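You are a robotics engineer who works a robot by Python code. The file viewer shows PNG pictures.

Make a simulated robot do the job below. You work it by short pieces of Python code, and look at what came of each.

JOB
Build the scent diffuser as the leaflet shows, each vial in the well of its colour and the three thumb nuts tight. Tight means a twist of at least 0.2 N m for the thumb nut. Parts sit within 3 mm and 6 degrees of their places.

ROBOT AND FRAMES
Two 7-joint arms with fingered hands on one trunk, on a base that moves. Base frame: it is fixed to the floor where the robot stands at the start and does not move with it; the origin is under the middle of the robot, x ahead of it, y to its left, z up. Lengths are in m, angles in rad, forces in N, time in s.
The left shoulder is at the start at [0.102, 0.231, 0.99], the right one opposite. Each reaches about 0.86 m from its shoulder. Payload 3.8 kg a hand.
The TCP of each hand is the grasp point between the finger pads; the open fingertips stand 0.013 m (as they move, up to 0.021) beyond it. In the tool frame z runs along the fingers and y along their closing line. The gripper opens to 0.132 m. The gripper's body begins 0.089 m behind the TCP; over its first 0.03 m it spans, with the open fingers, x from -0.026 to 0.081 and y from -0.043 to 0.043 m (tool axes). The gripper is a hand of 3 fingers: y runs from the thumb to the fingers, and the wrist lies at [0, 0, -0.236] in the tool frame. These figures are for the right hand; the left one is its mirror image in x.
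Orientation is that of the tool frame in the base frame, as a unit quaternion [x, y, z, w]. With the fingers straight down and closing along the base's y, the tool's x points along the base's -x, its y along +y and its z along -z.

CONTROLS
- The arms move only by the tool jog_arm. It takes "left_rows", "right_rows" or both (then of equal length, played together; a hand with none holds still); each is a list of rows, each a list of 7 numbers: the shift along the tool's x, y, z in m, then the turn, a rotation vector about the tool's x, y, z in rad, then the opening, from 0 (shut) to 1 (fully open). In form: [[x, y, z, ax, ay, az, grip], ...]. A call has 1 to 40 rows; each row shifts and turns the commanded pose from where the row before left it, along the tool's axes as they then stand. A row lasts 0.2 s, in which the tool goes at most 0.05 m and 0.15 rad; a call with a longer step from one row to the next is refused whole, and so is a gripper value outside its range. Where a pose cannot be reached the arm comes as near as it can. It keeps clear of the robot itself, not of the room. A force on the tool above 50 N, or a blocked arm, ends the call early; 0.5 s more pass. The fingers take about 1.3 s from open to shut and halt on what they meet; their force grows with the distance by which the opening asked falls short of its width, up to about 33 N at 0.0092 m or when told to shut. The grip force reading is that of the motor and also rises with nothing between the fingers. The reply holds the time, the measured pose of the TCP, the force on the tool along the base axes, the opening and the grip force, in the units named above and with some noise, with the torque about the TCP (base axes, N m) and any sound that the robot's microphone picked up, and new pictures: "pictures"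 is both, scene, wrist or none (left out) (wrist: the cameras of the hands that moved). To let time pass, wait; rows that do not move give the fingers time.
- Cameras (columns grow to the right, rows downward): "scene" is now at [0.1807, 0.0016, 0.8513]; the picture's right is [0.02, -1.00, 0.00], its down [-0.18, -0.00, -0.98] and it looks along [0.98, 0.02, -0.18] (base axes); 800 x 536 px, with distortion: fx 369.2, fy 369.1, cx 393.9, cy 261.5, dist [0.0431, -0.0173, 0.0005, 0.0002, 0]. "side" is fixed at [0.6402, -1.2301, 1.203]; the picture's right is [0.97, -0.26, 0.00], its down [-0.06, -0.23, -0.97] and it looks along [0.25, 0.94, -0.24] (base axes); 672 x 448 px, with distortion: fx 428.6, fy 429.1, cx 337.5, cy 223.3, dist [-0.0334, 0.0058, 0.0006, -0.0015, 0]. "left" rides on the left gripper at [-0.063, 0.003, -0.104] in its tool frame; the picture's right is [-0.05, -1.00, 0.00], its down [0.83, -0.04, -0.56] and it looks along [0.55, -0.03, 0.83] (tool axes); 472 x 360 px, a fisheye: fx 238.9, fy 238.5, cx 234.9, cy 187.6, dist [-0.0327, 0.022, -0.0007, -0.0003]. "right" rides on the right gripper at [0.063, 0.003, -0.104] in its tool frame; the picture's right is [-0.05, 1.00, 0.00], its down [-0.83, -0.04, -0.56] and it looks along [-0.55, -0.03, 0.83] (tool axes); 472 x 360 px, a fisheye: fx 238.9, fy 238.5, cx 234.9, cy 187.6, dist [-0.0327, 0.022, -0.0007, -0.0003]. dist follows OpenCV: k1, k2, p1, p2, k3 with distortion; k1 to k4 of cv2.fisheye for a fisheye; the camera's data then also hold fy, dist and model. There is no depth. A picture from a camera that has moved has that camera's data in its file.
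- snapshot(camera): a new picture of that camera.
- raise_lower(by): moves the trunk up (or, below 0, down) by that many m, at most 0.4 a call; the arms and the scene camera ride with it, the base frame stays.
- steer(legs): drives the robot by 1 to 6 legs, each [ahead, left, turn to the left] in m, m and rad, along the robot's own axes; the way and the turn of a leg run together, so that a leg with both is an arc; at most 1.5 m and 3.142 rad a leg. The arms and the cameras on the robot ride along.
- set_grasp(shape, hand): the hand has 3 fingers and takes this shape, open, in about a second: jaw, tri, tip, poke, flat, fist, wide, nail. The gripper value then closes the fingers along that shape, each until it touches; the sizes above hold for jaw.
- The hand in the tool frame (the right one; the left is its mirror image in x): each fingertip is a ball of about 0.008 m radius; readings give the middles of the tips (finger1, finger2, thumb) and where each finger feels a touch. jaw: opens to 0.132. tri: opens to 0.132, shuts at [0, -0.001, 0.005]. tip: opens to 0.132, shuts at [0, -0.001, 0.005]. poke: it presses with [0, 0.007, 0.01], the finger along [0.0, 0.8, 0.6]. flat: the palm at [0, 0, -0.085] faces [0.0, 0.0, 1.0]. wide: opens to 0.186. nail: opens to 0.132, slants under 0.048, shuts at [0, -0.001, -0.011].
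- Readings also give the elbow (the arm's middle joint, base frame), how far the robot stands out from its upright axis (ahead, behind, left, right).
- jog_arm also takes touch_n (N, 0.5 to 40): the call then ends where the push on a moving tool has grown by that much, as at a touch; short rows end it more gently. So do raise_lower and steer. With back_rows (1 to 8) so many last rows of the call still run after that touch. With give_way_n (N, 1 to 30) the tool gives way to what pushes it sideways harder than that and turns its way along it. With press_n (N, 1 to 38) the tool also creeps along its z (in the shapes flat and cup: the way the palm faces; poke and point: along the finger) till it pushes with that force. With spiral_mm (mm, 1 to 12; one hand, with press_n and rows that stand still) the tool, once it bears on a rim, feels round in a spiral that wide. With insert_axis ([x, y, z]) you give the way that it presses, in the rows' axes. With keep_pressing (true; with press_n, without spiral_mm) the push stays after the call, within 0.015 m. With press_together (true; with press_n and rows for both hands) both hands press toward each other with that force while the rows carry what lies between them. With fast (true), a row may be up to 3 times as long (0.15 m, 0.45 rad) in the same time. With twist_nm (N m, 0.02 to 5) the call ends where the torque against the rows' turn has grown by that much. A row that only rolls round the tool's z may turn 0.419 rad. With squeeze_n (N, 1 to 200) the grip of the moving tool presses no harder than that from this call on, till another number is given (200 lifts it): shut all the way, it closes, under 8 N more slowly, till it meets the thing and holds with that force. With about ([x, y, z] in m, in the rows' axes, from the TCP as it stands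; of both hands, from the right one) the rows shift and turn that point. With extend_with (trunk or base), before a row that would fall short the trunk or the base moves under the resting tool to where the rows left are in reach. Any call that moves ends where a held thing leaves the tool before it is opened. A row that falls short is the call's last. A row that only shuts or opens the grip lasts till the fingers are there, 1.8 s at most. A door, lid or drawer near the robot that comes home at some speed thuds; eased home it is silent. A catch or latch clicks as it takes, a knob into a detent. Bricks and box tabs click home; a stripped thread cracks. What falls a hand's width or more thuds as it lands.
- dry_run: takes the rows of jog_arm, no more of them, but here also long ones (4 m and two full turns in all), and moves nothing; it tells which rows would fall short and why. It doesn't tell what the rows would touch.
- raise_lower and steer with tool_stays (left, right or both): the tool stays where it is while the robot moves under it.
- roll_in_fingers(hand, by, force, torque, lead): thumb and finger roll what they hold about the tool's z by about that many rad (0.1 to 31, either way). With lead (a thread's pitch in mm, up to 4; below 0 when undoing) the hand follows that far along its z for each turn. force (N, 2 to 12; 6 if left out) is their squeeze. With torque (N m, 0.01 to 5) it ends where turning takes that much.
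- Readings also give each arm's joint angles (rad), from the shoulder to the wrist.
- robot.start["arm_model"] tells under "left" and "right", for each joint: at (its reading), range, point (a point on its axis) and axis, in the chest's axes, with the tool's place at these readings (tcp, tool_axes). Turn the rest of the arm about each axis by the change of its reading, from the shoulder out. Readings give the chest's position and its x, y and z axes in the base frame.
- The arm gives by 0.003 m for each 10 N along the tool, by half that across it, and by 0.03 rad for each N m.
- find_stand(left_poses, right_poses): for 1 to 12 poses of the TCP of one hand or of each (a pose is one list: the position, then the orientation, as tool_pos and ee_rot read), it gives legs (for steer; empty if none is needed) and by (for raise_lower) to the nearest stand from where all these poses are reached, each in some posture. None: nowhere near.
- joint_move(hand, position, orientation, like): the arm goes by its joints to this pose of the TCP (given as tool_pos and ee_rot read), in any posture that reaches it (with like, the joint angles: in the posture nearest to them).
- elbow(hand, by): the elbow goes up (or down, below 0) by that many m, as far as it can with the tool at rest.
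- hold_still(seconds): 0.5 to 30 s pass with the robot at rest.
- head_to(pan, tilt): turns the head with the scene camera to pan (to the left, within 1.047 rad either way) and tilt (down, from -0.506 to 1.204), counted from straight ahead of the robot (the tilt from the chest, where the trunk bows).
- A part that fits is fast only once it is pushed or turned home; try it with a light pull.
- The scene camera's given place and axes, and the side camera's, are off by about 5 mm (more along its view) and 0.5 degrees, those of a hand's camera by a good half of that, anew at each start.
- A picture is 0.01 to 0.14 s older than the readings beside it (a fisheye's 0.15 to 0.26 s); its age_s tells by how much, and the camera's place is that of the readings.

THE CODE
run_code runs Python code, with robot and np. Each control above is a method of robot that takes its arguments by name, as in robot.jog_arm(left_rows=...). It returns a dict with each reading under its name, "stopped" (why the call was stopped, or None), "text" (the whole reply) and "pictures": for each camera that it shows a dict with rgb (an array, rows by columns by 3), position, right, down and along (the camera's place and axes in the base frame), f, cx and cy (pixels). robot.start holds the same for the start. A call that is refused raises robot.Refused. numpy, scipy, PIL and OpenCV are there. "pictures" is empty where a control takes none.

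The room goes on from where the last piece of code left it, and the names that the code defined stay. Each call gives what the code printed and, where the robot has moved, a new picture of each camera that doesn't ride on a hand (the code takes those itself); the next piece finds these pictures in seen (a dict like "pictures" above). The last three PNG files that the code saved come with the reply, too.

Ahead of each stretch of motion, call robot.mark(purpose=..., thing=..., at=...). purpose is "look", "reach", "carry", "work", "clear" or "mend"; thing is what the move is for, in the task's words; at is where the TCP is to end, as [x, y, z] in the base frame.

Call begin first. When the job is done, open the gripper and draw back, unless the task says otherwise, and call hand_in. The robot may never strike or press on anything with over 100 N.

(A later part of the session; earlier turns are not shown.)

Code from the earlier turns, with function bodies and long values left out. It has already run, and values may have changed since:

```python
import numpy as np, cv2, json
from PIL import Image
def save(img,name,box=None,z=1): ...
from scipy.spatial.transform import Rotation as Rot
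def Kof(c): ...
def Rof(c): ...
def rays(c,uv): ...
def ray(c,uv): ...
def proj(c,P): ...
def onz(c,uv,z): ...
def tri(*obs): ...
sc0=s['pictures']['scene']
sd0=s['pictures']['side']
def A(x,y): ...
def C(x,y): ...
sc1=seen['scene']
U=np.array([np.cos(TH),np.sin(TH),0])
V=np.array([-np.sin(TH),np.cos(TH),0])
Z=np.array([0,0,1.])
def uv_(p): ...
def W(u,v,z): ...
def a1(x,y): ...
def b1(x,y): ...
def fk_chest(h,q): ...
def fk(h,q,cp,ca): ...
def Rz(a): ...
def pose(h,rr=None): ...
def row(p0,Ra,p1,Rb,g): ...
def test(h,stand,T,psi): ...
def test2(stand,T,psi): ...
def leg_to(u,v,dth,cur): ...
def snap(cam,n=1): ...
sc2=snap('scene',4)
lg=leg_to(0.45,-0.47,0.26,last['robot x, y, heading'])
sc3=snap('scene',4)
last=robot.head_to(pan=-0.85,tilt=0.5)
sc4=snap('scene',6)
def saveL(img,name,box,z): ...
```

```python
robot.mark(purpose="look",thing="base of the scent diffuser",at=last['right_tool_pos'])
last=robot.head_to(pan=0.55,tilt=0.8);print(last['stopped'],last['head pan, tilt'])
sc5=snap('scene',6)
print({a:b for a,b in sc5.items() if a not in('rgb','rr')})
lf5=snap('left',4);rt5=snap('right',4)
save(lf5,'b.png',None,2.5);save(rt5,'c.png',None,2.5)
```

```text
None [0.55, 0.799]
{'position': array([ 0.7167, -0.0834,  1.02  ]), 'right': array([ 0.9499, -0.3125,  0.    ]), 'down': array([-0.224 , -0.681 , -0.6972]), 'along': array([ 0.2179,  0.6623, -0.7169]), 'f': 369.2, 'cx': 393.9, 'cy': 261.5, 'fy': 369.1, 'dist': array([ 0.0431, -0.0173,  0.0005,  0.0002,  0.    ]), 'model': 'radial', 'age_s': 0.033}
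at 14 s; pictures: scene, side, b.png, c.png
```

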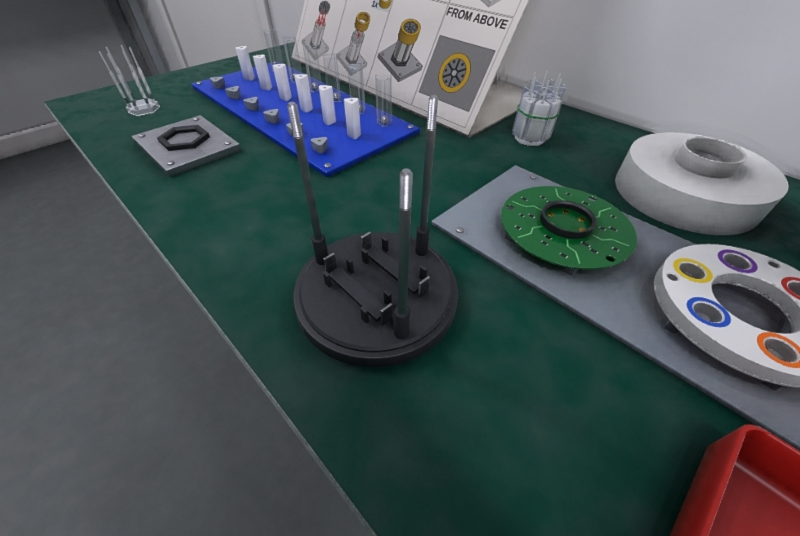

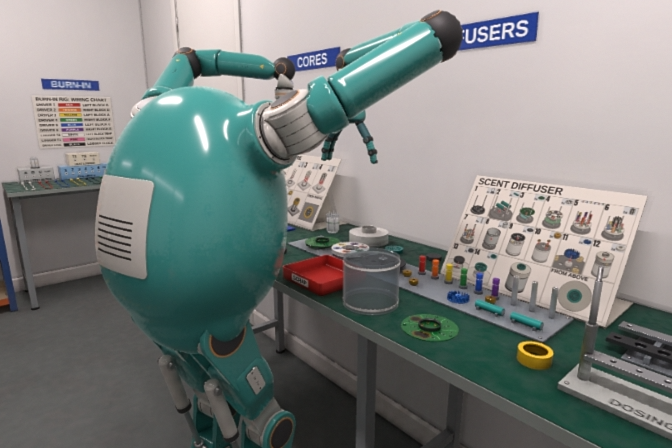

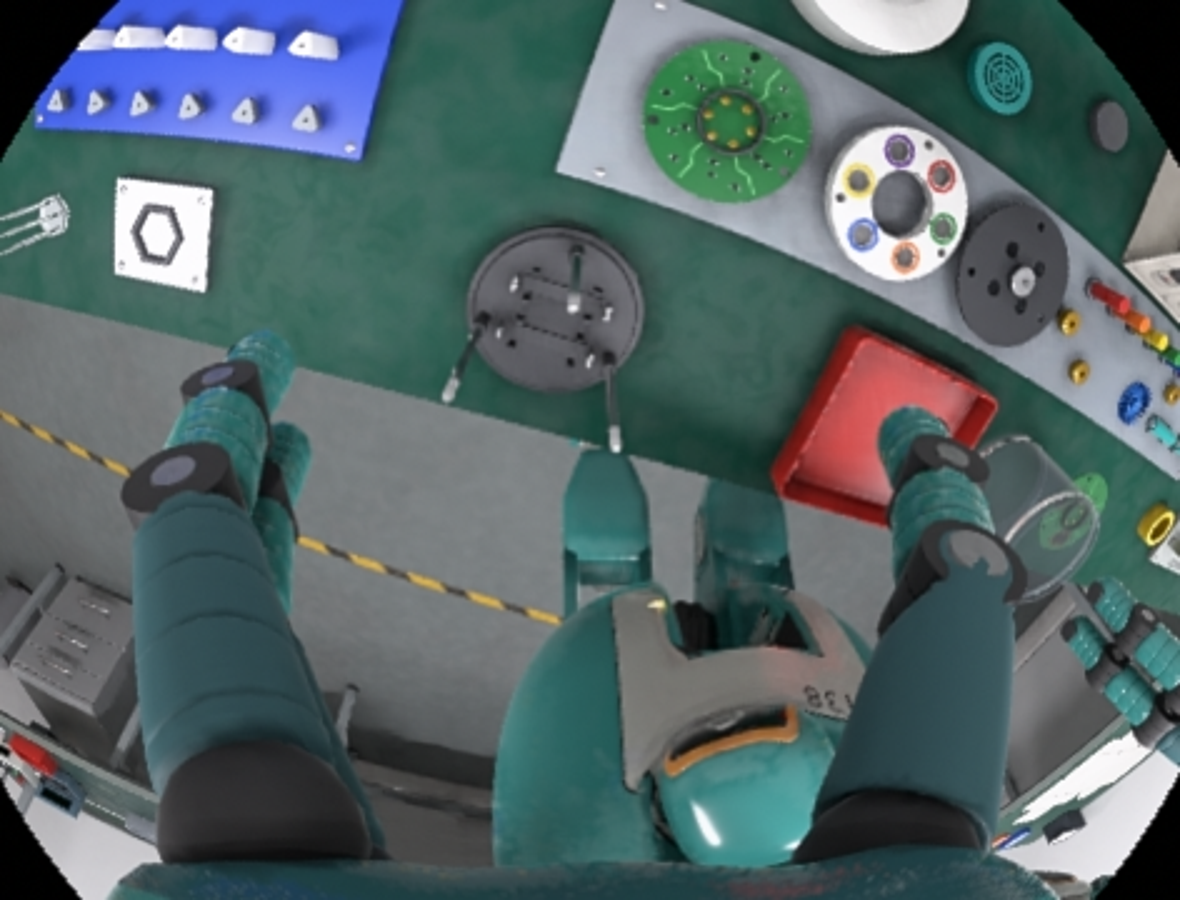

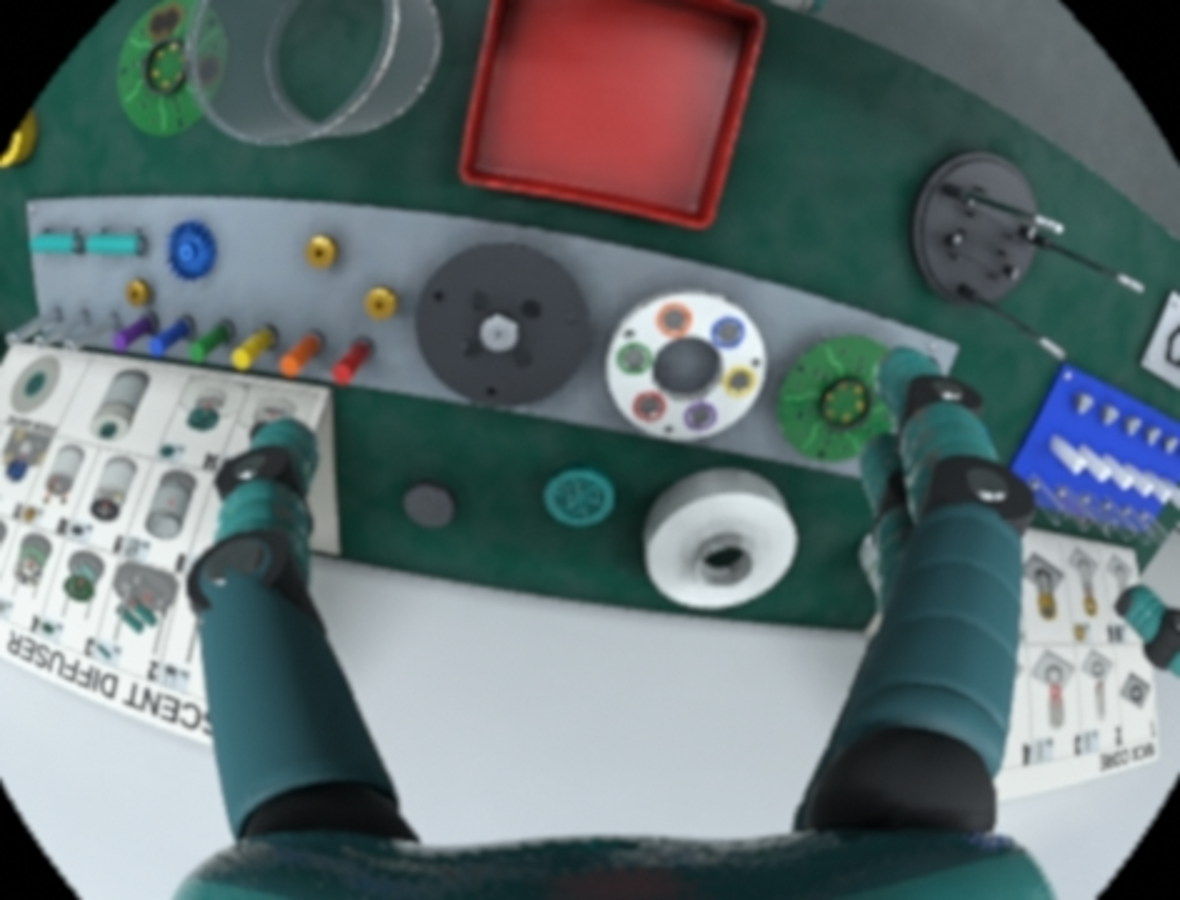

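```python
import pickle
def gam(img,g=0.6):
    if isinstance(img,dict): img=img['rgb']
    return (255*(img/255.)**g).astype(np.uint8)
saveL(gam(sc5,0.55),'a.png',(285,215,465,370),8)
saveL(gam(sc5,0.8),'b.png',(490,175,800,395),5)
saveL(gam(lf5,0.8),'c.png',(165,5,435,190),6)
```

```text
at 14 s; pictures: a.png, b.png, c.png
```

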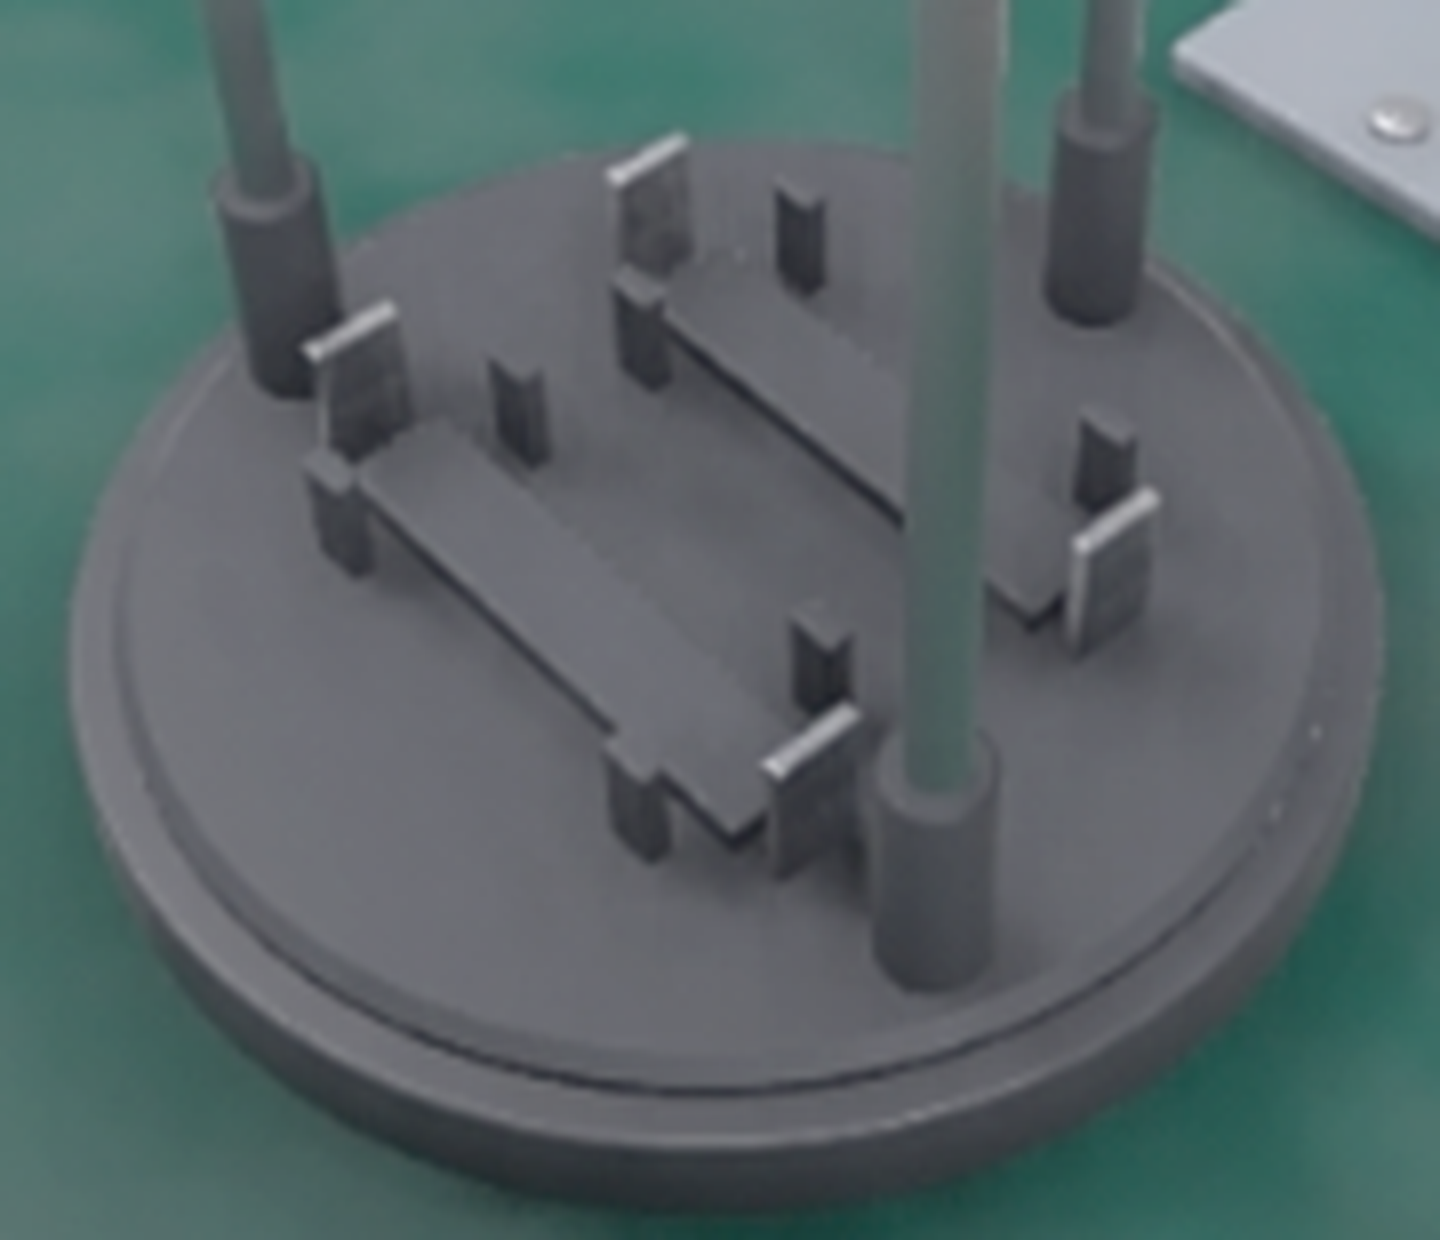

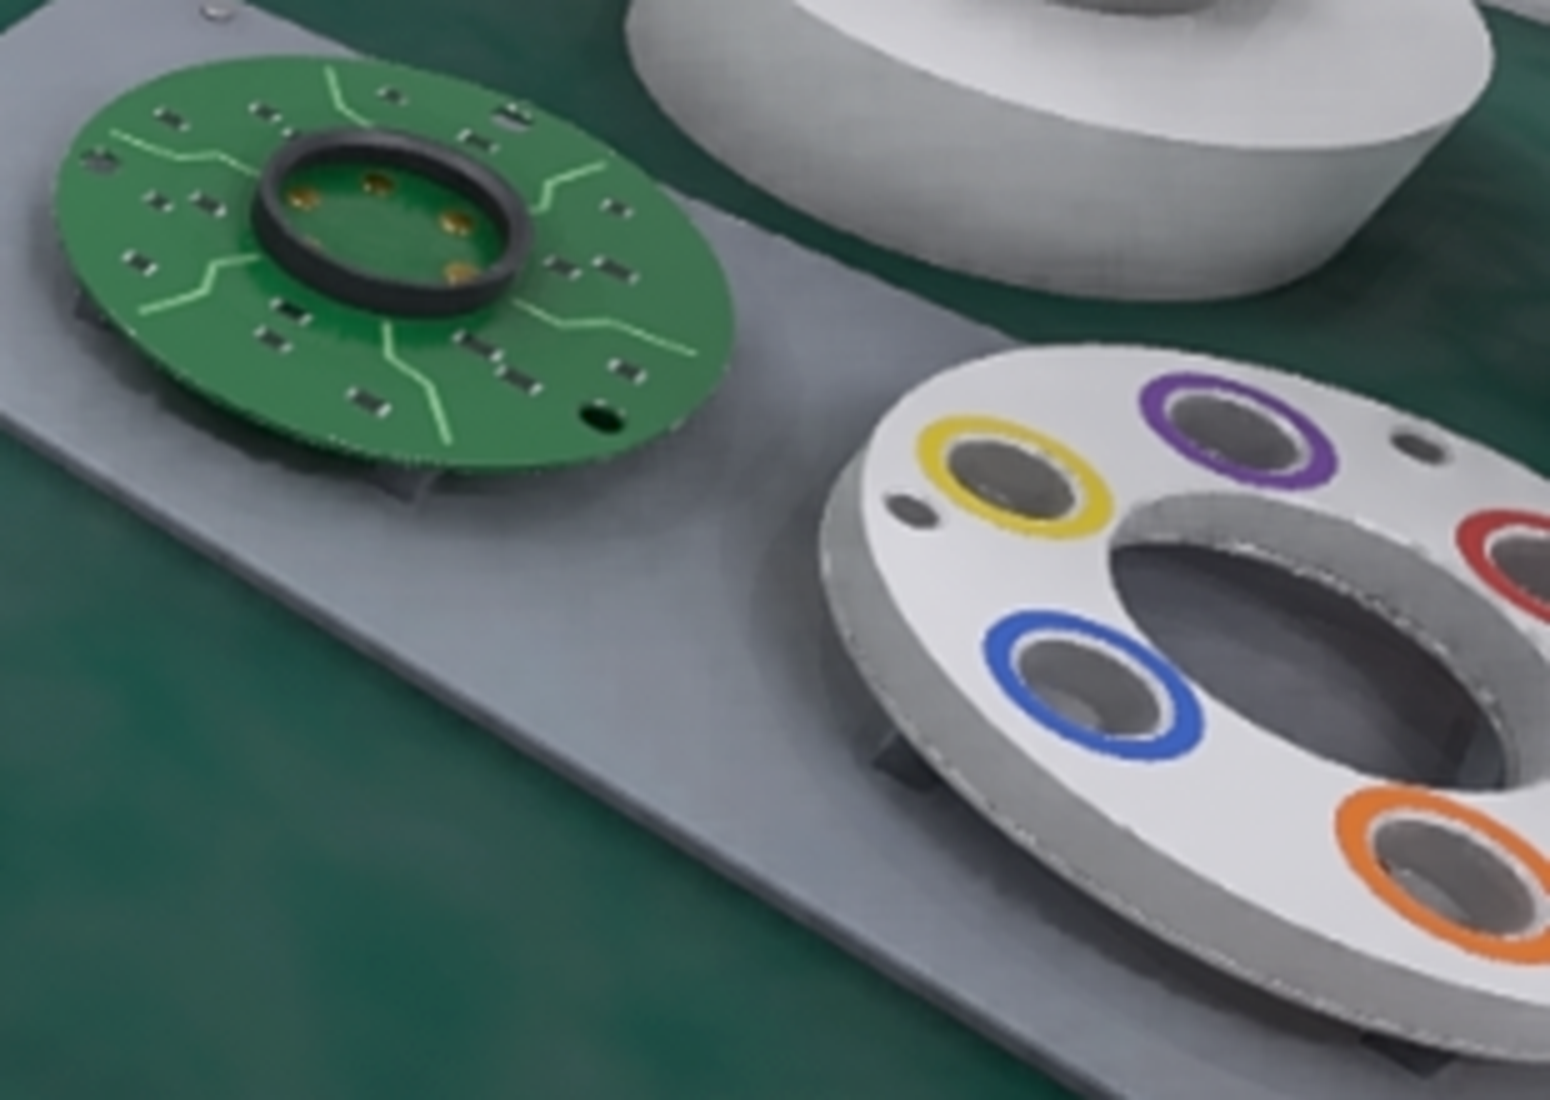

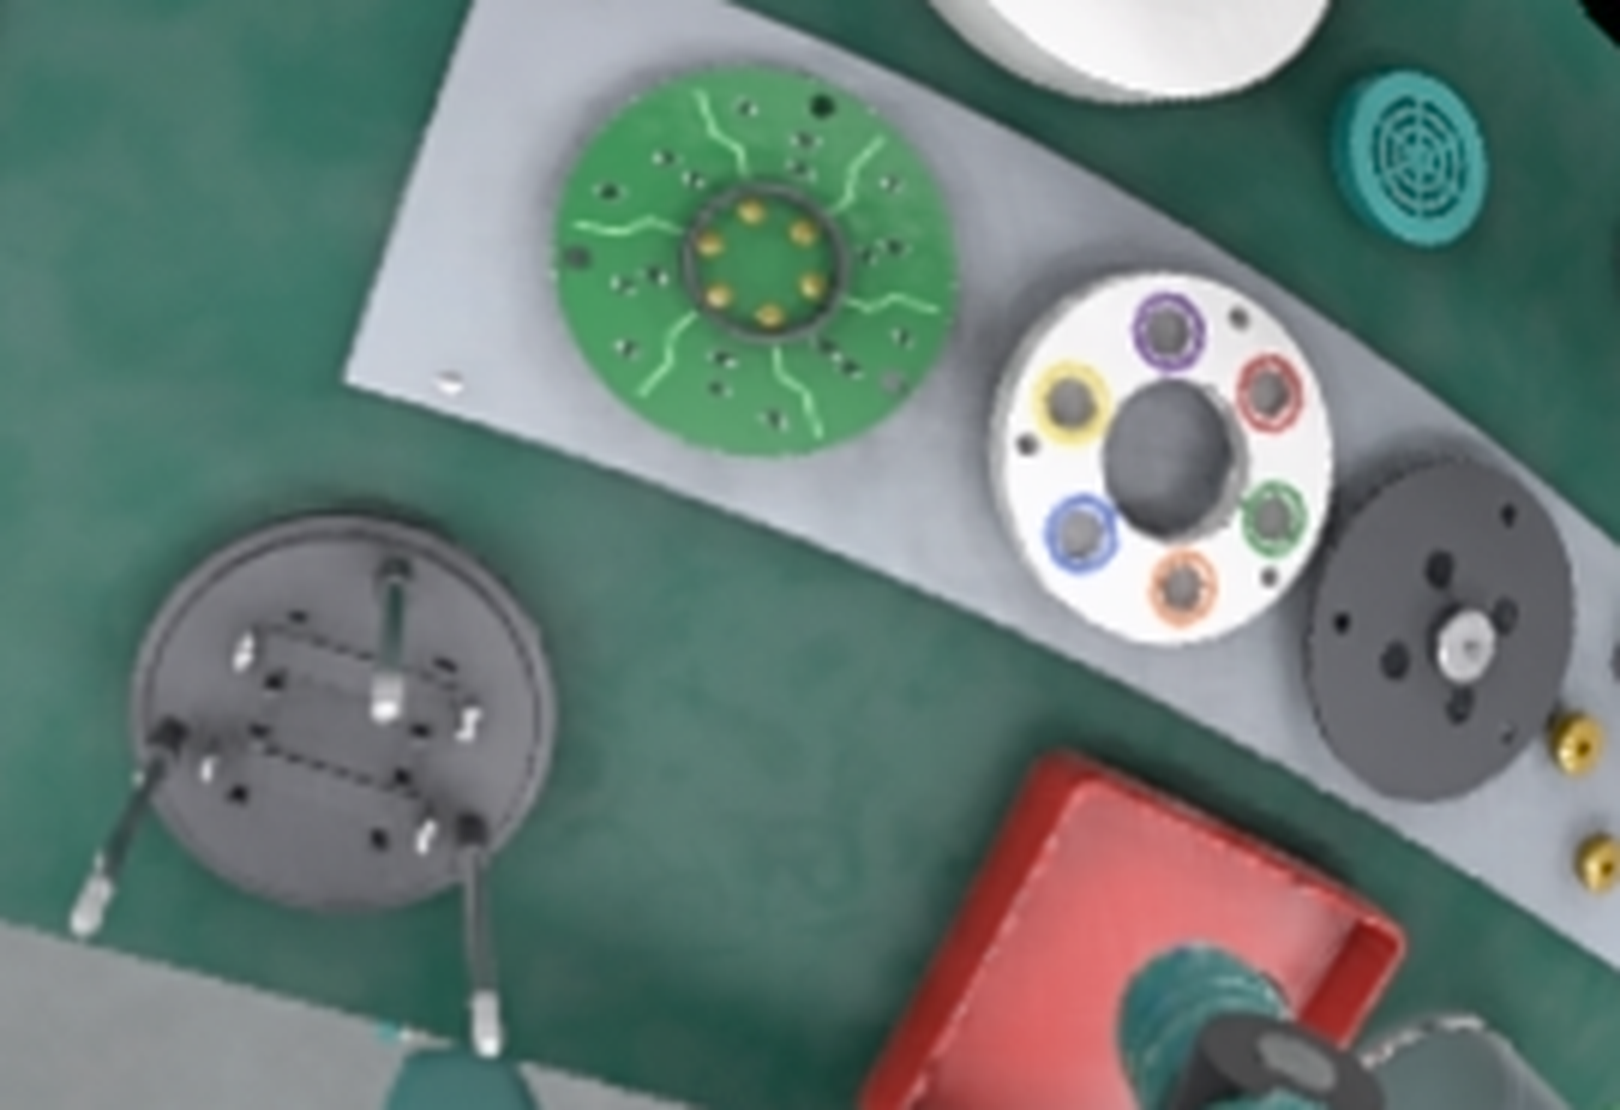

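```python
lib=r'''
import numpy as np, cv2
from PIL import Image, ImageDraw
CORR={k:np.zeros(6) for k in('scene','side','left','right')}
SH={}
def reg(name,c,cam):
    c['cam']=cam;c['name']=name;c.setdefault('own',np.zeros(6));SH[name]=c;return c
def cc(c,corr=None,own=None):
    d=(CORR[c['cam']] if corr is None else corr)+(c.get('own',np.zeros(6)) if own is None else own)
    R=Rof(c);R2=R@Rot.from_rotvec(d[3:]).as_matrix()
    o=dict(c);o['position']=c['position']+R@d[:3];o['right'],o['down'],o['along']=R2.T;return o
def ortho(c,P,half,res=0.00025,ax=None,raw=False):
    ex,ey=ax if ax is not None else (-V,-U)
    hx,hy=(half,half) if np.isscalar(half) else half
    nx=int(round(hx/res));ny=int(round(hy/res))
    gx,gy=np.meshgrid(np.arange(-nx,nx+1)*res,np.arange(-ny,ny+1)*res)
    Q=P+gx[...,None]*ex+gy[...,None]*ey
    k=c if raw else cc(c)
    uv=projf(k,Q.reshape(-1,3)).reshape(gx.shape+(2,)).astype(np.float32)
    return cv2.remap(c['rgb'],uv[...,0],uv[...,1],cv2.INTER_CUBIC)
def projf(c,P):
    Q=(P.reshape(-1,3)-c['position'])@Rof(c);k=c['dist']
    if c['model']=='fisheye':
        r=np.hypot(Q[:,0],Q[:,1]); th=np.arctan2(r,Q[:,2])
        td=th*(1+k[0]*th**2+k[1]*th**4+k[2]*th**6+k[3]*th**8); sc=td/np.maximum(r,1e-12)
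        x=Q[:,0]*sc;y=Q[:,1]*sc
    else:
        z=np.maximum(Q[:,2],1e-6);a=Q[:,0]/z;b=Q[:,1]/z;r2=np.minimum(a*a+b*b,3.0);g=1+k[0]*r2+k[1]*r2*r2
        x=a*g+2*k[2]*a*b+k[3]*(r2+2*a*a);y=b*g+k[2]*(r2+2*b*b)+2*k[3]*a*b
    return np.c_[c['f']*x+c['cx'],c['fy']*y+c['cy']]
def montage(ims,name,cols=None,labels=None,cross=False):
    cols=cols or len(ims);h=max(i.shape[0] for i in ims);w=max(i.shape[1] for i in ims)
    rows=(len(ims)+cols-1)//cols;M=Image.new('RGB',(cols*(w+2),rows*(h+2)))
    for i,im in enumerate(ims):
        p=Image.fromarray(im);d=ImageDraw.Draw(p)
        if cross:
            x=im.shape[1]//2;y=im.shape[0]//2
            for a in((x-8,y,x-3,y),(x+3,y,x+8,y),(x,y-8,x,y-3),(x,y+3,x,y+8)): d.line(a,fill=(255,0,255))
        if labels: d.text((2,2),labels[i],fill=(255,255,0))
        M.paste(p,((i%cols)*(w+2),(i//cols)*(h+2)))
    M.save(name)
def pk(box,z):
    return lambda x,y:(box[0]+(x+.5)/z-.5,box[1]+(y+.5)/z-.5)
def tric(*obs): 
    P,e=tri(*[(cc(c),uv) for c,uv in obs]);return P,e
def view(c,name,box,z,g=1.0,lines=(),pts=()):
    im=Image.fromarray(gam(c,g)).crop(box);im=im.resize((int(im.width*z),int(im.height*z)),Image.LANCZOS)
    d=ImageDraw.Draw(im);k=cc(c)
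    f=lambda P:(projf(k,np.array(P,float))+.5-np.array(box[:2]))*z-.5
    for L in lines:
        col=(255,0,255)
        if isinstance(L,tuple): L,col=L
        d.line([tuple(p) for p in f(L)],fill=col)
    for P in pts:
        x,y=f([P])[0];d.line((x-5,y,x+5,y),fill=(255,255,0));d.line((x,y-5,x,y+5),fill=(255,255,0))
    if name: im.save(name)
    return np.array(im)
def around(c,P,halfpx):
    x,y=projf(cc(c),np.array(P,float))[0];hx,hy=(halfpx,halfpx) if np.isscalar(halfpx) else halfpx
    return (int(x)-hx,int(y)-hy,int(x)+hx,int(y)+hy)
def circ(P,r,n=73,ex=None,ey=None):
    t=np.linspace(0,2*np.pi,n);ex=U if ex is None else ex;ey=V if ey is None else ey
    return np.array(P)+r*np.cos(t)[:,None]*ex+r*np.sin(t)[:,None]*ey
'''
exec(lib)
for n,c,cam in [('sc0',sc0,'scene'),('sc1',sc1,'scene'),('sc2',sc2,'scene'),('sc3',sc3,'scene'),('sc4',sc4,'scene'),('sc5',sc5,'scene'),('lf5',lf5,'left'),('rt5',rt5,'right')]: reg(n,c,cam)
sd5=reg('sd5',snap('side',8),'side')
pb=pk((490,175),5);pc=pk((165,5),6)
LM={}
for n,p,q in [('yel',(1013,479),(1072,402)),('pur',(1237,431),(1168,331)),('blu',(1090,684),(1081,534)),('ora',(1455,875),(1183,587)),('chA',(911,511),(1027,444)),('chB',(1418,447),(1239,317)),('phA',(100,160),(577,257)),('phB',(513,115),(822,105)),('phC',(602,418),(892,381)),('scr_bl',(216,12),(659/2.5*6-165*6,6/2.5*6-30))]:
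    P,e=tric((sc5,pb(*p)),(lf5,pc(*q)));LM[n]=P;print(n,uv_(P),e)
P,e=tric((sc5,pk((285,215),8)(1398,120)),(lf5,pc(450,383)));LM['scr_fl']=P;print(uv_(P),e)
ims=[ortho(c,W(0.91,-0.44,0.81),(0.21,0.075),0.0003) for c in (sc2,sc4,lf5,rt5)]
montage(ims[:2],'a.png',1);montage(ims[2:],'b.png',1)
```

```text
yel [ 0.9141 -0.3974  0.8098] [[4.5, 0.1], [-1.4, -0.3]]
pur [ 0.9495 -0.4171  0.8102] [[4.6, 0.0], [-1.4, -0.4]]
blu [ 0.8782 -0.4176  0.8107] [[4.8, 0.4], [-1.3, -0.3]]
ora [ 0.879  -0.4586  0.8103] [[6.0, 0.7], [-1.3, -0.5]]
chA [ 0.8957 -0.3893  0.8101] [[4.4, 0.2], [-1.4, -0.3]]
chB [ 0.966  -0.4373  0.8102] [[5.4, -0.0], [-1.5, -0.5]]
phA [ 0.8943 -0.2496  0.7993] [[2.3, 0.2], [-1.2, 0.2]]
phB [ 0.9647 -0.2976  0.7998] [[2.9, -0.0], [-1.5, -0.0]]
phC [ 0.8954 -0.3473  0.7992] [[3.3, 0.2], [-1.3, -0.1]]
scr_bl [ 0.9769 -0.2275  0.7852] [[1.8, 0.1], [-1.1, 0.1]]
[ 0.8458 -0.2291  0.7859] [[2.1, 0.3], [-1.1, 0.3]]
at 14 s; pictures: a.png, b.png
```

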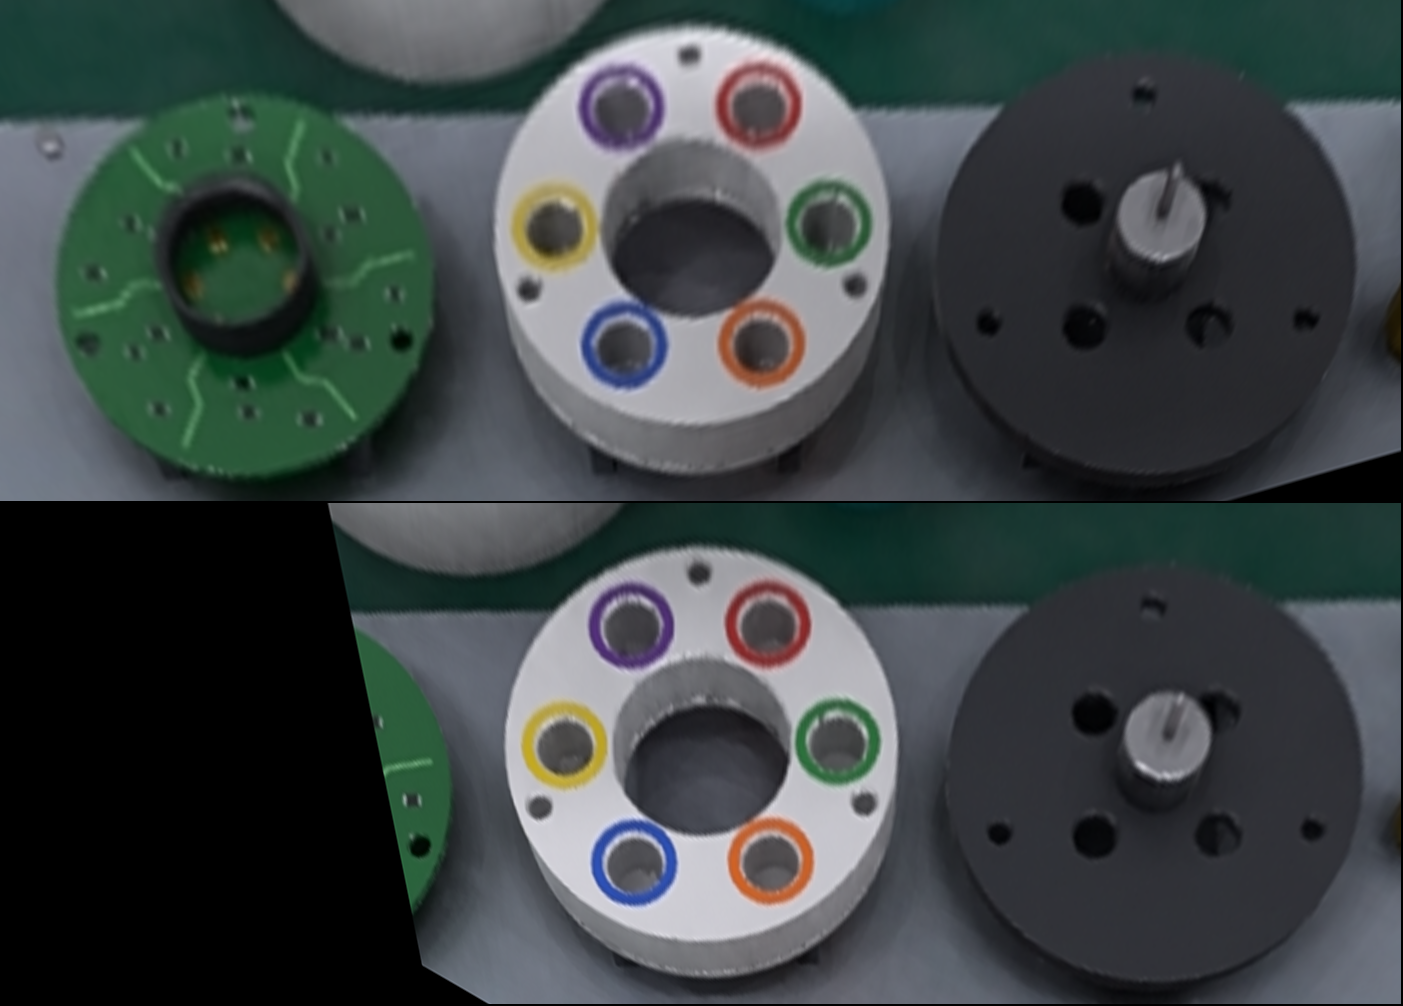

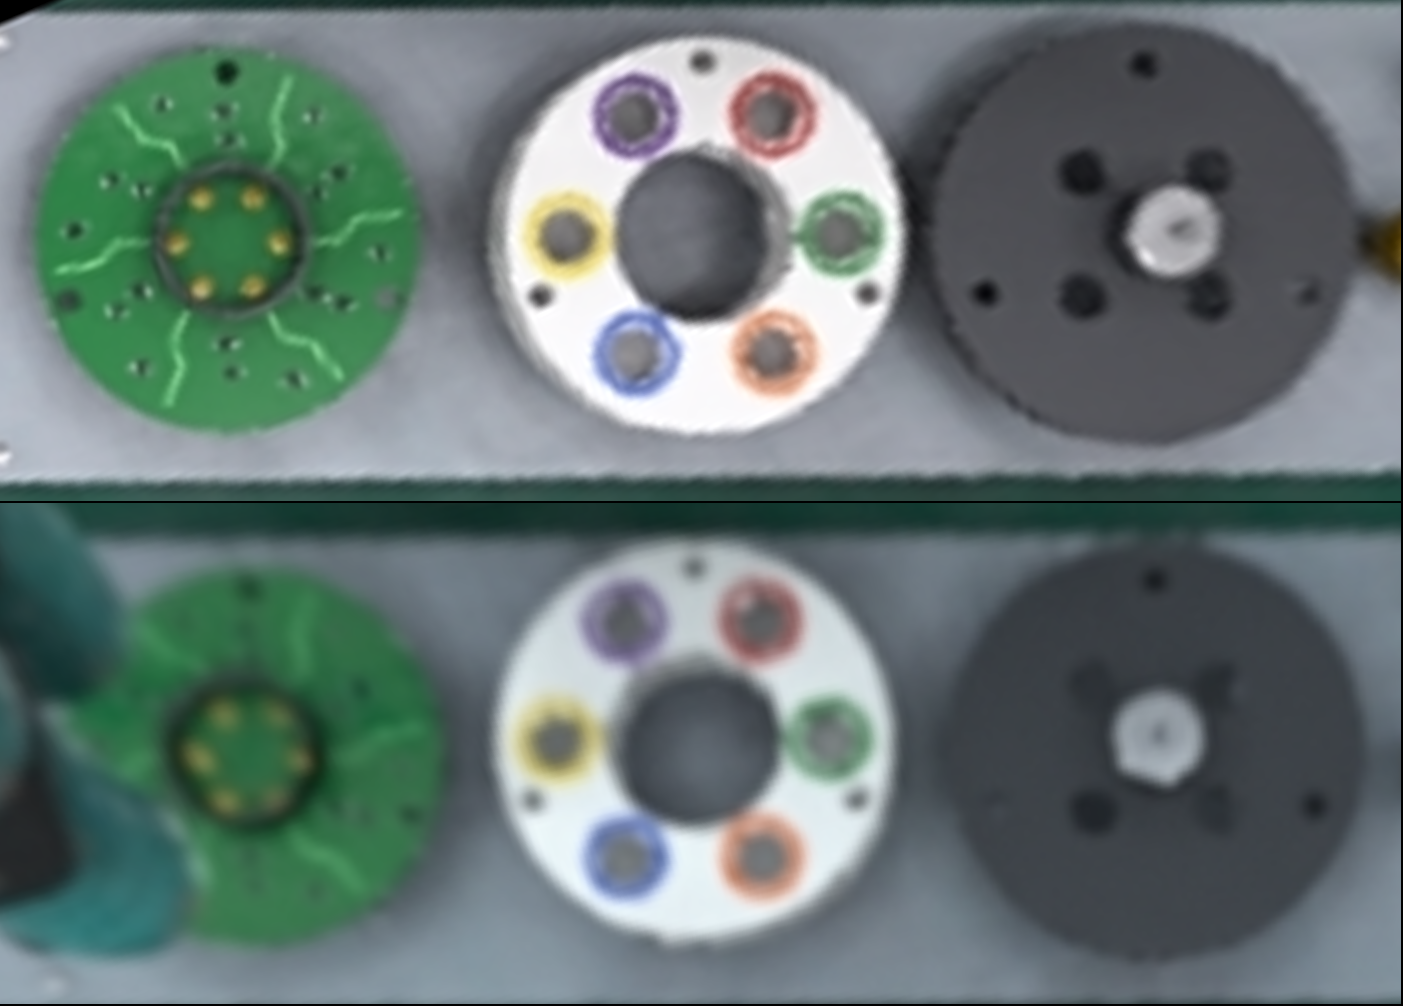

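```python
lib2=r'''
from scipy.sparse import lil_matrix
L={}
def addlm(n,P,ref,half,ax=None,grp='static'):
    P=np.array(P,float);L[n]=dict(P=P,ref=ref,half=half,ax=ax or(-V,-U),obs={ref:projf(cc(SH[ref]),P)[0]},grp=grp,man=False,live=True)
def addman(n,obs,grp='static',sig=0.6):
    P,e=tric(*[(SH[k],uv) for k,uv in obs.items()])
    L[n]=dict(P=P,obs={k:np.array(v,float) for k,v in obs.items()},grp=grp,man=True,sig=sig,live=True)
def onplane(c,uv,P,nrm):
    k=cc(c);d=ray(k,uv);return k['position']+d*((P-k['position'])@nrm)/(d@nrm)
def inview(c,P,m=6):
    k=cc(c);q=(P-k['position'])@Rof(k)
    if q[2]<0.25*np.linalg.norm(q): return False
    x,y=projf(k,P)[0];h,w=c['rgb'].shape[:2]
    return m<x<w-m and m<y<h-m
def prep(im,sig):
    im=im.astype(np.float32);return cv2.GaussianBlur(im,(0,0),sig) if sig>0.3 else im
def match(n,sn,srch=0.006,thr=0.8):
    l=L[n];c=SH[sn];ref=SH[l['ref']];ex,ey=l['ax'];nrm=np.cross(ex,ey)
    if not inview(c,l['P']): return None
    P=onplane(ref,l['obs'][l['ref']],l['P'],nrm)
    res=l['half']/24
    dist=np.linalg.norm(P-c['position']);px=dist/c['f']
    if px>l['half']/3.0: return None
    if abs((P-c['position'])@nrm)/dist<0.3: return None
    T=prep(ortho(ref,P,l['half'],res,l['ax']),0.6*px/res*(1.8 if c['cam']=='right' else 1))
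    I=prep(ortho(c,P,l['half']+srch,res,l['ax']),0.5*np.linalg.norm(P-ref['position'])/ref['f']/res)
    M=cv2.matchTemplate(I,T,cv2.TM_CCOEFF_NORMED);y,x=np.unravel_index(M.argmax(),M.shape)
    if M.max()<thr or x in(0,M.shape[1]-1) or y in(0,M.shape[0]-1): return None
    dx=(M[y,x-1]-M[y,x+1])/(2*(M[y,x-1]-2*M[y,x]+M[y,x+1]));dy=(M[y-1,x]-M[y+1,x])/(2*(M[y-1,x]-2*M[y,x]+M[y+1,x]))
    Q=P+ex*(x+dx-(M.shape[1]-1)/2)*res+ey*(y+dy-(M.shape[0]-1)/2)*res
    return projf(cc(c),Q)[0]
def matchall(shots,srch=0.006,thr=0.8,names=None):
    for sn in shots:
        k=0
        for n,l in L.items():
            if l['man'] or l['ref']==sn or not l['live'] or (names and n not in names): continue
            uv=match(n,sn,srch,thr)
            if uv is None: l['obs'].pop(sn,None)
            else: l['obs'][sn]=uv;k+=1
        print(sn,k,end='; ')
    print()
PRI={'scene':[.004,.004,.008,.008,.008,.008],'side':[.004,.004,.008,.008,.008,.008],'left':[.0025,.0025,.004,.005,.005,.005],'right':[.0025,.0025,.004,.005,.005,.005]}
OWN={'scene':[.0003]*3+[.0006]*3,'side':[1e-5]*6,'left':[.0003]*3+[.001]*3,'right':[.0003]*3+[.001]*3}
EXTRA=[]
def BA(verbose=True):
    cams=list(CORR);ln=[n for n,l in L.items() if len(l['obs'])>=2]
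    sn=[k for k in SH if any(k in L[n]['obs'] for n in ln)]
    x0=np.r_[np.concatenate([CORR[k] for k in cams]),np.concatenate([SH[k]['own'] for k in sn]),np.concatenate([L[n]['P'] for n in ln])]
    o1=24;o2=24+6*len(sn)
    per=[]
    for k in sn:
        idx=[i for i,n in enumerate(ln) if k in L[n]['obs']]
        per.append((np.array(idx),np.array([L[ln[i]]['obs'][k] for i in idx]),np.array([L[ln[i]].get('sig',0.3) for i in idx])))
    def f(x,split=False):
        Pn=x[o2:].reshape(-1,3);out=[];raw=[]
        for j,k in enumerate(sn):
            ci=cams.index(SH[k]['cam']);kk=cc(SH[k],x[6*ci:6*ci+6],x[o1+6*j:o1+6*j+6]);idx,uv,sg=per[j]
            e=projf(kk,Pn[idx])-uv;raw.append(e);e=e/sg[:,None];n2=(e**2).sum(1,keepdims=True)+1e-12
            out.append((e*np.sqrt(4*np.log1p(n2/4)/n2)).ravel())
        if split: return raw
        out.append(x[:24]/np.concatenate([PRI[k] for k in cams]));out.append(x[o1:o2]/np.concatenate([SH[k].get('ownsig',OWN[SH[k]['cam']]) for k in sn]))
        ex=[np.atleast_1d(g({k:x[6*i:6*i+6] for i,k in enumerate(cams)},dict(zip(ln,Pn)))) for g in EXTRA]
        return np.concatenate(out+ex)
    m=len(f(x0));S=lil_matrix((m,len(x0)),dtype=int);r0=0
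    for j,k in enumerate(sn):
        ci=cams.index(SH[k]['cam'])
        for i in per[j][0]:
            S[r0:r0+2,6*ci:6*ci+6]=1;S[r0:r0+2,o1+6*j:o1+6*j+6]=1;S[r0:r0+2,o2+3*i:o2+3*i+3]=1;r0+=2
    for i in range(o2): S[r0+i,i]=1
    if m>r0+o2: S[r0+o2:,:24]=1
    from scipy.optimize._numdiff import approx_derivative,group_columns
    S=S.tocsr();grp=group_columns(S);x=x0.copy()
    for it in range(25):
        J=approx_derivative(f,x,method='2-point',abs_step=1e-7,sparsity=(S,grp));r_=f(x);H=(J.T@J).toarray()
        dx=-np.linalg.solve(H+np.eye(len(x))*1.0,J.T@r_);x=x+dx
        if np.abs(dx).max()<5e-6: break
    Cv=np.linalg.inv(H+np.eye(len(x)));sd=np.sqrt(np.diag(Cv))
    for i,k in enumerate(cams):
        CORR[k]=x[6*i:6*i+6]
        if verbose: print(k,(CORR[k]*1000).round(1),'+-',(sd[6*i:6*i+6]*1000).round(1))
    for j,k in enumerate(sn): SH[k]['own']=x[o1+6*j:o1+6*j+6]
    for i,n in enumerate(ln): L[n]['P']=x[o2+3*i:o2+3*i+3];L[n]['sd']=sd[o2+3*i:o2+3*i+3]
    if verbose:
        for k,e in list(zip(sn,f(x,True)))[-(verbose if verbose is not True else 12):]: print(k,len(e),'med',np.median(np.linalg.norm(e,axis=1)).round(2),'max',np.abs(e).max().round(1),(SH[k]['own']*1000).round(1))
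'''
exec(lib2)
def O(x,y,u0=0.91,v0=-0.44,res=0.0003,nx=700,ny=250,z=0.81): return W(u0-(y-ny)*res,v0-(x-nx)*res,z)
for n,(x,y) in dict(yel=(564,242),pur=(631,122),red=(767,121),grn=(837,238),ora=(770,358),blu=(634,359)).items(): addlm('w_'+n,O(x,y),'sc4',0.014,grp='car')
for n,(x,y) in dict(A=(539,304),B=(699,70),C=(864,301)).items(): addlm('ch'+n,O(x,y),'sc4',0.007,grp='car')
def relev(sn,P,z):
    return onplane(SH[sn],projf(cc(SH[sn]),P)[0],np.array([0,0,z]),Z)
for n,(x,y) in dict(A=(999,330),B=(1153,102),C=(1312,326),D=(1094,332),E=(1093,210)).items(): addlm('dh'+n,relev('sc4',O(x,y),0.801),'sc4',0.009,grp='deck')
for i,p in enumerate([(130,150),(215,300),(420,380),(600,350),(575,175),(345,100)]): addlm('pcb%d'%i,onz(sc5,pb(*p),0.7995),'sc5',0.011,grp='pcb')
addlm('scr_fl',onz(sc5,pk((285,215),8)(1398,120),0.7855),'sc5',0.008)
addlm('scr_bl',onz(sc5,pb(216,12),0.7855),'sc5',0.008)
p4=pk((380,180),5)
addlm('scr_fr',onz(sc4,p4(1396,401),0.7855),'sc4',0.010)
addlm('grille',onz(sc4,(213,304),0.791),'sc4',0.02,grp='grille')
addlm('nut1',onz(sc4,p4(154,673),0.797),'sc4',0.009,grp='nut1');addlm('nut2',onz(sc4,p4(439,681),0.797),'sc4',0.009,grp='nut2')
addlm('hex',onz(sc5,(184,137),0.792),'sc5',0.045)
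addlm('bluescr',onz(sc5,(327,165),0.787),'sc5',0.012)
# leaflet plane
TL=tric((sc4,(345,60)),(sd5,(477,175)))[0];TR=tric((sc4,(556,58.5)),(sd5,(647,196)))[0];BL=tric((sc4,(393,279)),(sd5,(441.5,273)))[0]
print(uv_(TL),uv_(TR),uv_(BL))
lx=(TR-TL)/np.linalg.norm(TR-TL);ly=BL-TL;ly-=lx*(ly@lx);ly/=np.linalg.norm(ly)
for i,(a,b) in enumerate([(0.04,0.02),(0.12,0.02),(0.2,0.02),(0.075,0.05),(0.21,0.05),(0.34,0.05),(0.075,0.13),(0.21,0.13),(0.34,0.13),(0.04,0.2),(0.33,0.2)]): addlm('lf%d'%i,TL+lx*a+ly*b,'sc4',0.022,ax=(lx,ly))
for it in range(3):
    matchall(list(SH),0.012 if it==0 else 0.005,0.75);BA(it==2)
for n,l in L.items(): print(n,uv_(l['P']),len(l['obs']),(l.get('sd',np.zeros(3))*1000).round(1))
```

```text
[ 1.1433 -0.7167  1.0433] [ 1.1481 -1.1337  1.0419] [ 1.0112 -0.7108  0.7789]
sc0 10; sc1 19; sc2 26; sc3 9; sc4 0; sc5 5; lf5 23; rt5 26; sd5 13; 
sc0 0; sc1 0; sc2 0; sc3 0; sc4 0; sc5 0; lf5 0; rt5 0; sd5 0; 
Traceback (most recent call last):
  File "code16", line 110, in <module>
    matchall(list(SH),0.012 if it==0 else 0.005,0.75);BA(it==2)
                                                      ~~^^^^^^^
ValueError: need at least one array to concatenate
at 14 s; pictures: none, as the robot has not moved
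```

```python
lib2=lib2.replace("out.append((e*np.sqrt(4*np.log1p(n2/4)/n2)).ravel())","out.append((e*WT[j][:,None]).ravel())")
lib2=lib2.replace("    def f(x,split=False):","    WT=[np.ones(len(p[0])) for p in per]\n    def f(x,split=False):")
lib2=lib2.replace("        J=approx_derivative(","        if it>0:\n            for j,e in enumerate(f(x,True)): WT[j]=1/np.sqrt(1+((e/per[j][2][:,None])**2).sum(1)/(4*max(1,2.0**(6-it))))\n        J=approx_derivative(")
lib2=lib2.replace("if np.abs(dx).max()<5e-6: break","if it>7 and np.abs(dx).max()<1e-5: break")
lib2=lib2.replace("H+np.eye(len(x))*1.0","H+np.eye(len(x))*2500.0")
exec(lib2)
for k in CORR: CORR[k]=np.zeros(6)
for c in SH.values(): c['own']=np.zeros(6)
for n,(x,y) in dict(yel=(564,242),pur=(631,122),red=(767,121),grn=(837,238),ora=(770,358),blu=(634,359)).items(): addlm('w_'+n,O(x,y),'sc4',0.014,grp='car')
for n,(x,y) in dict(A=(539,304),B=(699,70),C=(864,301)).items(): addlm('ch'+n,O(x,y),'sc4',0.007,grp='car')
for n,(x,y) in dict(A=(999,330),B=(1153,102),C=(1312,326),D=(1094,332),E=(1093,210)).items(): addlm('dh'+n,relev('sc4',O(x,y),0.801),'sc4',0.009,grp='deck')
for i,p in enumerate([(130,150),(215,300),(420,380),(600,350),(575,175),(345,100)]): addlm('pcb%d'%i,onz(sc5,pb(*p),0.7995),'sc5',0.011,grp='pcb')
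addlm('scr_fl',onz(sc5,pk((285,215),8)(1398,120),0.7855),'sc5',0.008)
addlm('scr_bl',onz(sc5,pb(216,12),0.7855),'sc5',0.008)
addlm('scr_fr',onz(sc4,p4(1396,401),0.7855),'sc4',0.010)
addlm('grille',onz(sc4,(213,304),0.791),'sc4',0.02,grp='grille')
addlm('nut1',onz(sc4,p4(154,673),0.797),'sc4',0.009,grp='nut1');addlm('nut2',onz(sc4,p4(439,681),0.797),'sc4',0.009,grp='nut2')
addlm('hex',onz(sc5,(184,137),0.792),'sc5',0.045)
addlm('bluescr',onz(sc5,(327,165),0.787),'sc5',0.012)
for i,(a,b) in enumerate([(0.04,0.02),(0.12,0.02),(0.2,0.02),(0.075,0.05),(0.21,0.05),(0.34,0.05),(0.075,0.13),(0.21,0.13),(0.34,0.13),(0.04,0.2),(0.33,0.2)]): addlm('lf%d'%i,TL+lx*a+ly*b,'sc4',0.022,ax=(lx,ly))
for it in range(3):
    matchall(list(SH),0.012 if it==0 else 0.005,0.78);BA(it in(0,2))
for n,l in L.items(): print(n,uv_(l['P']),len(l['obs']),(l.get('sd',np.zeros(3))*1000).round(1))
```

```text
sc0 10; sc1 19; sc2 26; sc3 9; sc4 0; sc5 5; lf5 23; rt5 26; sd5 11; 
scene [-1.8  0.1 -3.6 -0.   6.6  3.6] +- [0.5 0.8 0.5 0.9 0.9 0.9]
side [ 1.4 -0.9 -3.7  0.3  1.  -2.2] +- [3.1 3.2 4.1 2.4 2.7 2.7]
left [-1.1  0.6  1.9  0.1 -1.6  1.3] +- [1.  1.4 1.5 3.3 2.3 1.9]
right [-0.   0.6 -3.8  4.1 -2.   2. ] +- [0.9 1.2 1.  2.5 1.8 1.6]
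sc0 10 med 0.06 max 0.2 [ 0.   0.  -0.  -0.   0.1 -0. ]
sc1 19 med 0.05 max 0.5 [ 0.1  0.   0.  -0.1  0.2 -0.1]
sc2 26 med 0.09 max 0.2 [ 0.1  0.  -0.   0.   0.  -0.1]
sc3 9 med 0.09 max 0.1 [-0. -0. -0.  0. -0. -0.]
sc4 29 med 0.08 max 0.3 [-0.1 -0.   0.  -0.  -0.2  0.1]
sc5 15 med 0.08 max 0.2 [-0.  -0.   0.   0.1 -0.   0.1]
lf5 23 med 0.09 max 0.3 [-0.   0.   0.   0.  -0.1  0.1]
rt5 26 med 0.13 max 1.3 [-0.   0.  -0.   0.2 -0.1  0.1]
sd5 11 med 0.03 max 0.1 [ 0. -0. -0.  0.  0. -0.]
sc0 10; sc1 18; sc2 26; sc3 9; sc4 0; sc5 5; lf5 22; rt5 26; sd5 13; 
sc0 10; sc1 18; sc2 26; sc3 9; sc4 0; sc5 5; lf5 22; rt5 26; sd5 13; 
scene [-1.8  0.2 -3.6  0.1  6.6  3.6] +- [0.5 0.8 0.5 0.9 0.9 0.9]
side [ 1.2 -1.  -2.7  0.3  1.1 -2.1] +- [3.1 3.2 3.9 2.4 2.7 2.7]
left [-1.3  0.6  1.9 -0.4 -1.5  1.6] +- [1.  1.4 1.5 3.3 2.3 1.9]
right [ 0.1  0.6 -3.8  4.3 -2.2  1.9] +- [0.9 1.2 1.  2.5 1.8 1.6]
sc0 10 med 0.06 max 0.2 [ 0.   0.  -0.  -0.   0.1  0. ]
sc1 18 med 0.06 max 0.5 [ 0.1  0.1  0.  -0.1  0.2 -0.1]
sc2 26 med 0.1 max 0.2 [ 0.1  0.  -0.   0.1  0.  -0.1]
sc3 9 med 0.08 max 0.2 [ 0.   0.  -0.   0.  -0.  -0.1]
sc4 29 med 0.08 max 0.3 [-0.1 -0.   0.  -0.  -0.2  0.1]
sc5 15 med 0.08 max 0.1 [-0.  -0.   0.   0.1 -0.1  0.1]
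lf5 22 med 0.08 max 0.2 [-0.   0.   0.  -0.  -0.1  0.1]
rt5 26 med 0.13 max 1.2 [ 0.   0.  -0.   0.2 -0.1  0.1]
sd5 13 med 0.03 max 0.1 [ 0. -0. -0.  0.  0. -0.]
w_yel [ 0.912  -0.3977  0.8111] 6 [0.6 0.6 0.9]
w_pur [ 0.9477 -0.4182  0.8112] 7 [0.7 0.6 0.9]
w_red [ 0.9476 -0.4591  0.8112] 5 [0.8 0.6 1. ]
w_grn [ 0.9124 -0.4799  0.8111] 5 [0.7 0.6 1. ]
w_ora [ 0.8766 -0.4594  0.8111] 5 [0.7 0.6 0.9]
w_blu [ 0.8765 -0.4186  0.8113] 6 [0.6 0.6 0.9]
chA [ 0.8936 -0.39    0.8109] 5 [0.6 0.6 0.9]
chB [ 0.9633 -0.4387  0.811 ] 6 [0.8 0.7 0.9]
chC [ 0.8937 -0.4878  0.8109] 4 [0.8 0.6 1. ]
dhA [ 0.8944 -0.53    0.8018] 4 [0.9 0.6 1. ]
dhB [ 0.9638 -0.5783  0.8023] 4 [1.  0.6 1.1]
dhC [ 0.8947 -0.6279  0.802 ] 3 [1.1 0.5 1.1]
dhD [ 0.8938 -0.5598  0.8016] 5 [0.8 0.6 1. ]
dhE [ 0.9317 -0.5595  0.8018] 4 [1.  0.6 1.1]
pcb0 [ 0.8998 -0.2522  0.8007] 4 [0.7 0.9 1.1]
pcb1 [ 0.8727 -0.2878  0.8008] 3 [0.7 0.8 1.1]
pcb2 [ 0.8801 -0.3229  0.8004] 4 [0.6 0.7 1. ]
pcb3 [ 0.9092 -0.3405  0.8005] 4 [0.7 0.7 1. ]
pcb4 [ 0.9528 -0.3156  0.8011] 5 [0.8 0.8 1.1]
pcb5 [ 0.9445 -0.273   0.801 ] 4 [1.2 1.4 1.5]
scr_fl [ 0.8431 -0.2302  0.7885] 2 [3.1 5.1 4.8]
scr_bl [ 0.9764 -0.2285  0.7863] 3 [1.6 2.  1.9]
scr_fr [ 0.8493 -1.0714  0.7849] 3 [1.5 1.4 1.3]
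grille [ 1.0558 -0.4905  0.7926] 4 [1.1 0.8 1.1]
nut1 [ 0.909  -0.6731  0.8001] 4 [1.1 0.6 1.1]
nut2 [ 0.8749 -0.7259  0.7996] 3 [1.2 0.7 1.3]
hex [0.7259 0.1231 0.7917] 2 [1.1 2.5 1.6]
bluescr [ 0.8203 -0.0491  0.7891] 3 [0.7 0.7 0.9]
lf0 [ 1.1345 -0.7589  1.0267] 5 [2.  0.8 1. ]
lf1 [ 1.1347 -0.8394  1.0265] 5 [2.1 0.9 1.1]
lf2 [ 1.1348 -0.9199  1.0262] 5 [2.2 1.  1.1]
lf3 [ 1.1191 -0.793   0.9998] 5 [1.9 0.8 1.1]
lf4 [ 1.1198 -0.9286  0.9993] 5 [2.1 1.  1.1]
lf5 [ 1.1199 -1.0584  0.9988] 4 [2.3 1.2 1.2]
lf6 [ 1.0783 -0.7895  0.9292] 4 [1.8 0.8 1.1]
lf7 [ 1.0786 -0.9229  0.929 ] 5 [1.9 1.  1.1]
lf8 [ 1.0795 -1.0524  0.9284] 3 [2.2 1.2 1.2]
lf9 [ 1.0432 -0.7522  0.869 ] 5 [1.6 0.7 1.1]
lf10 [ 1.0444 -1.0368  0.8681] 5 [2.  1.2 1.2]
at 14 s; pictures: none, as the robot has not moved
```

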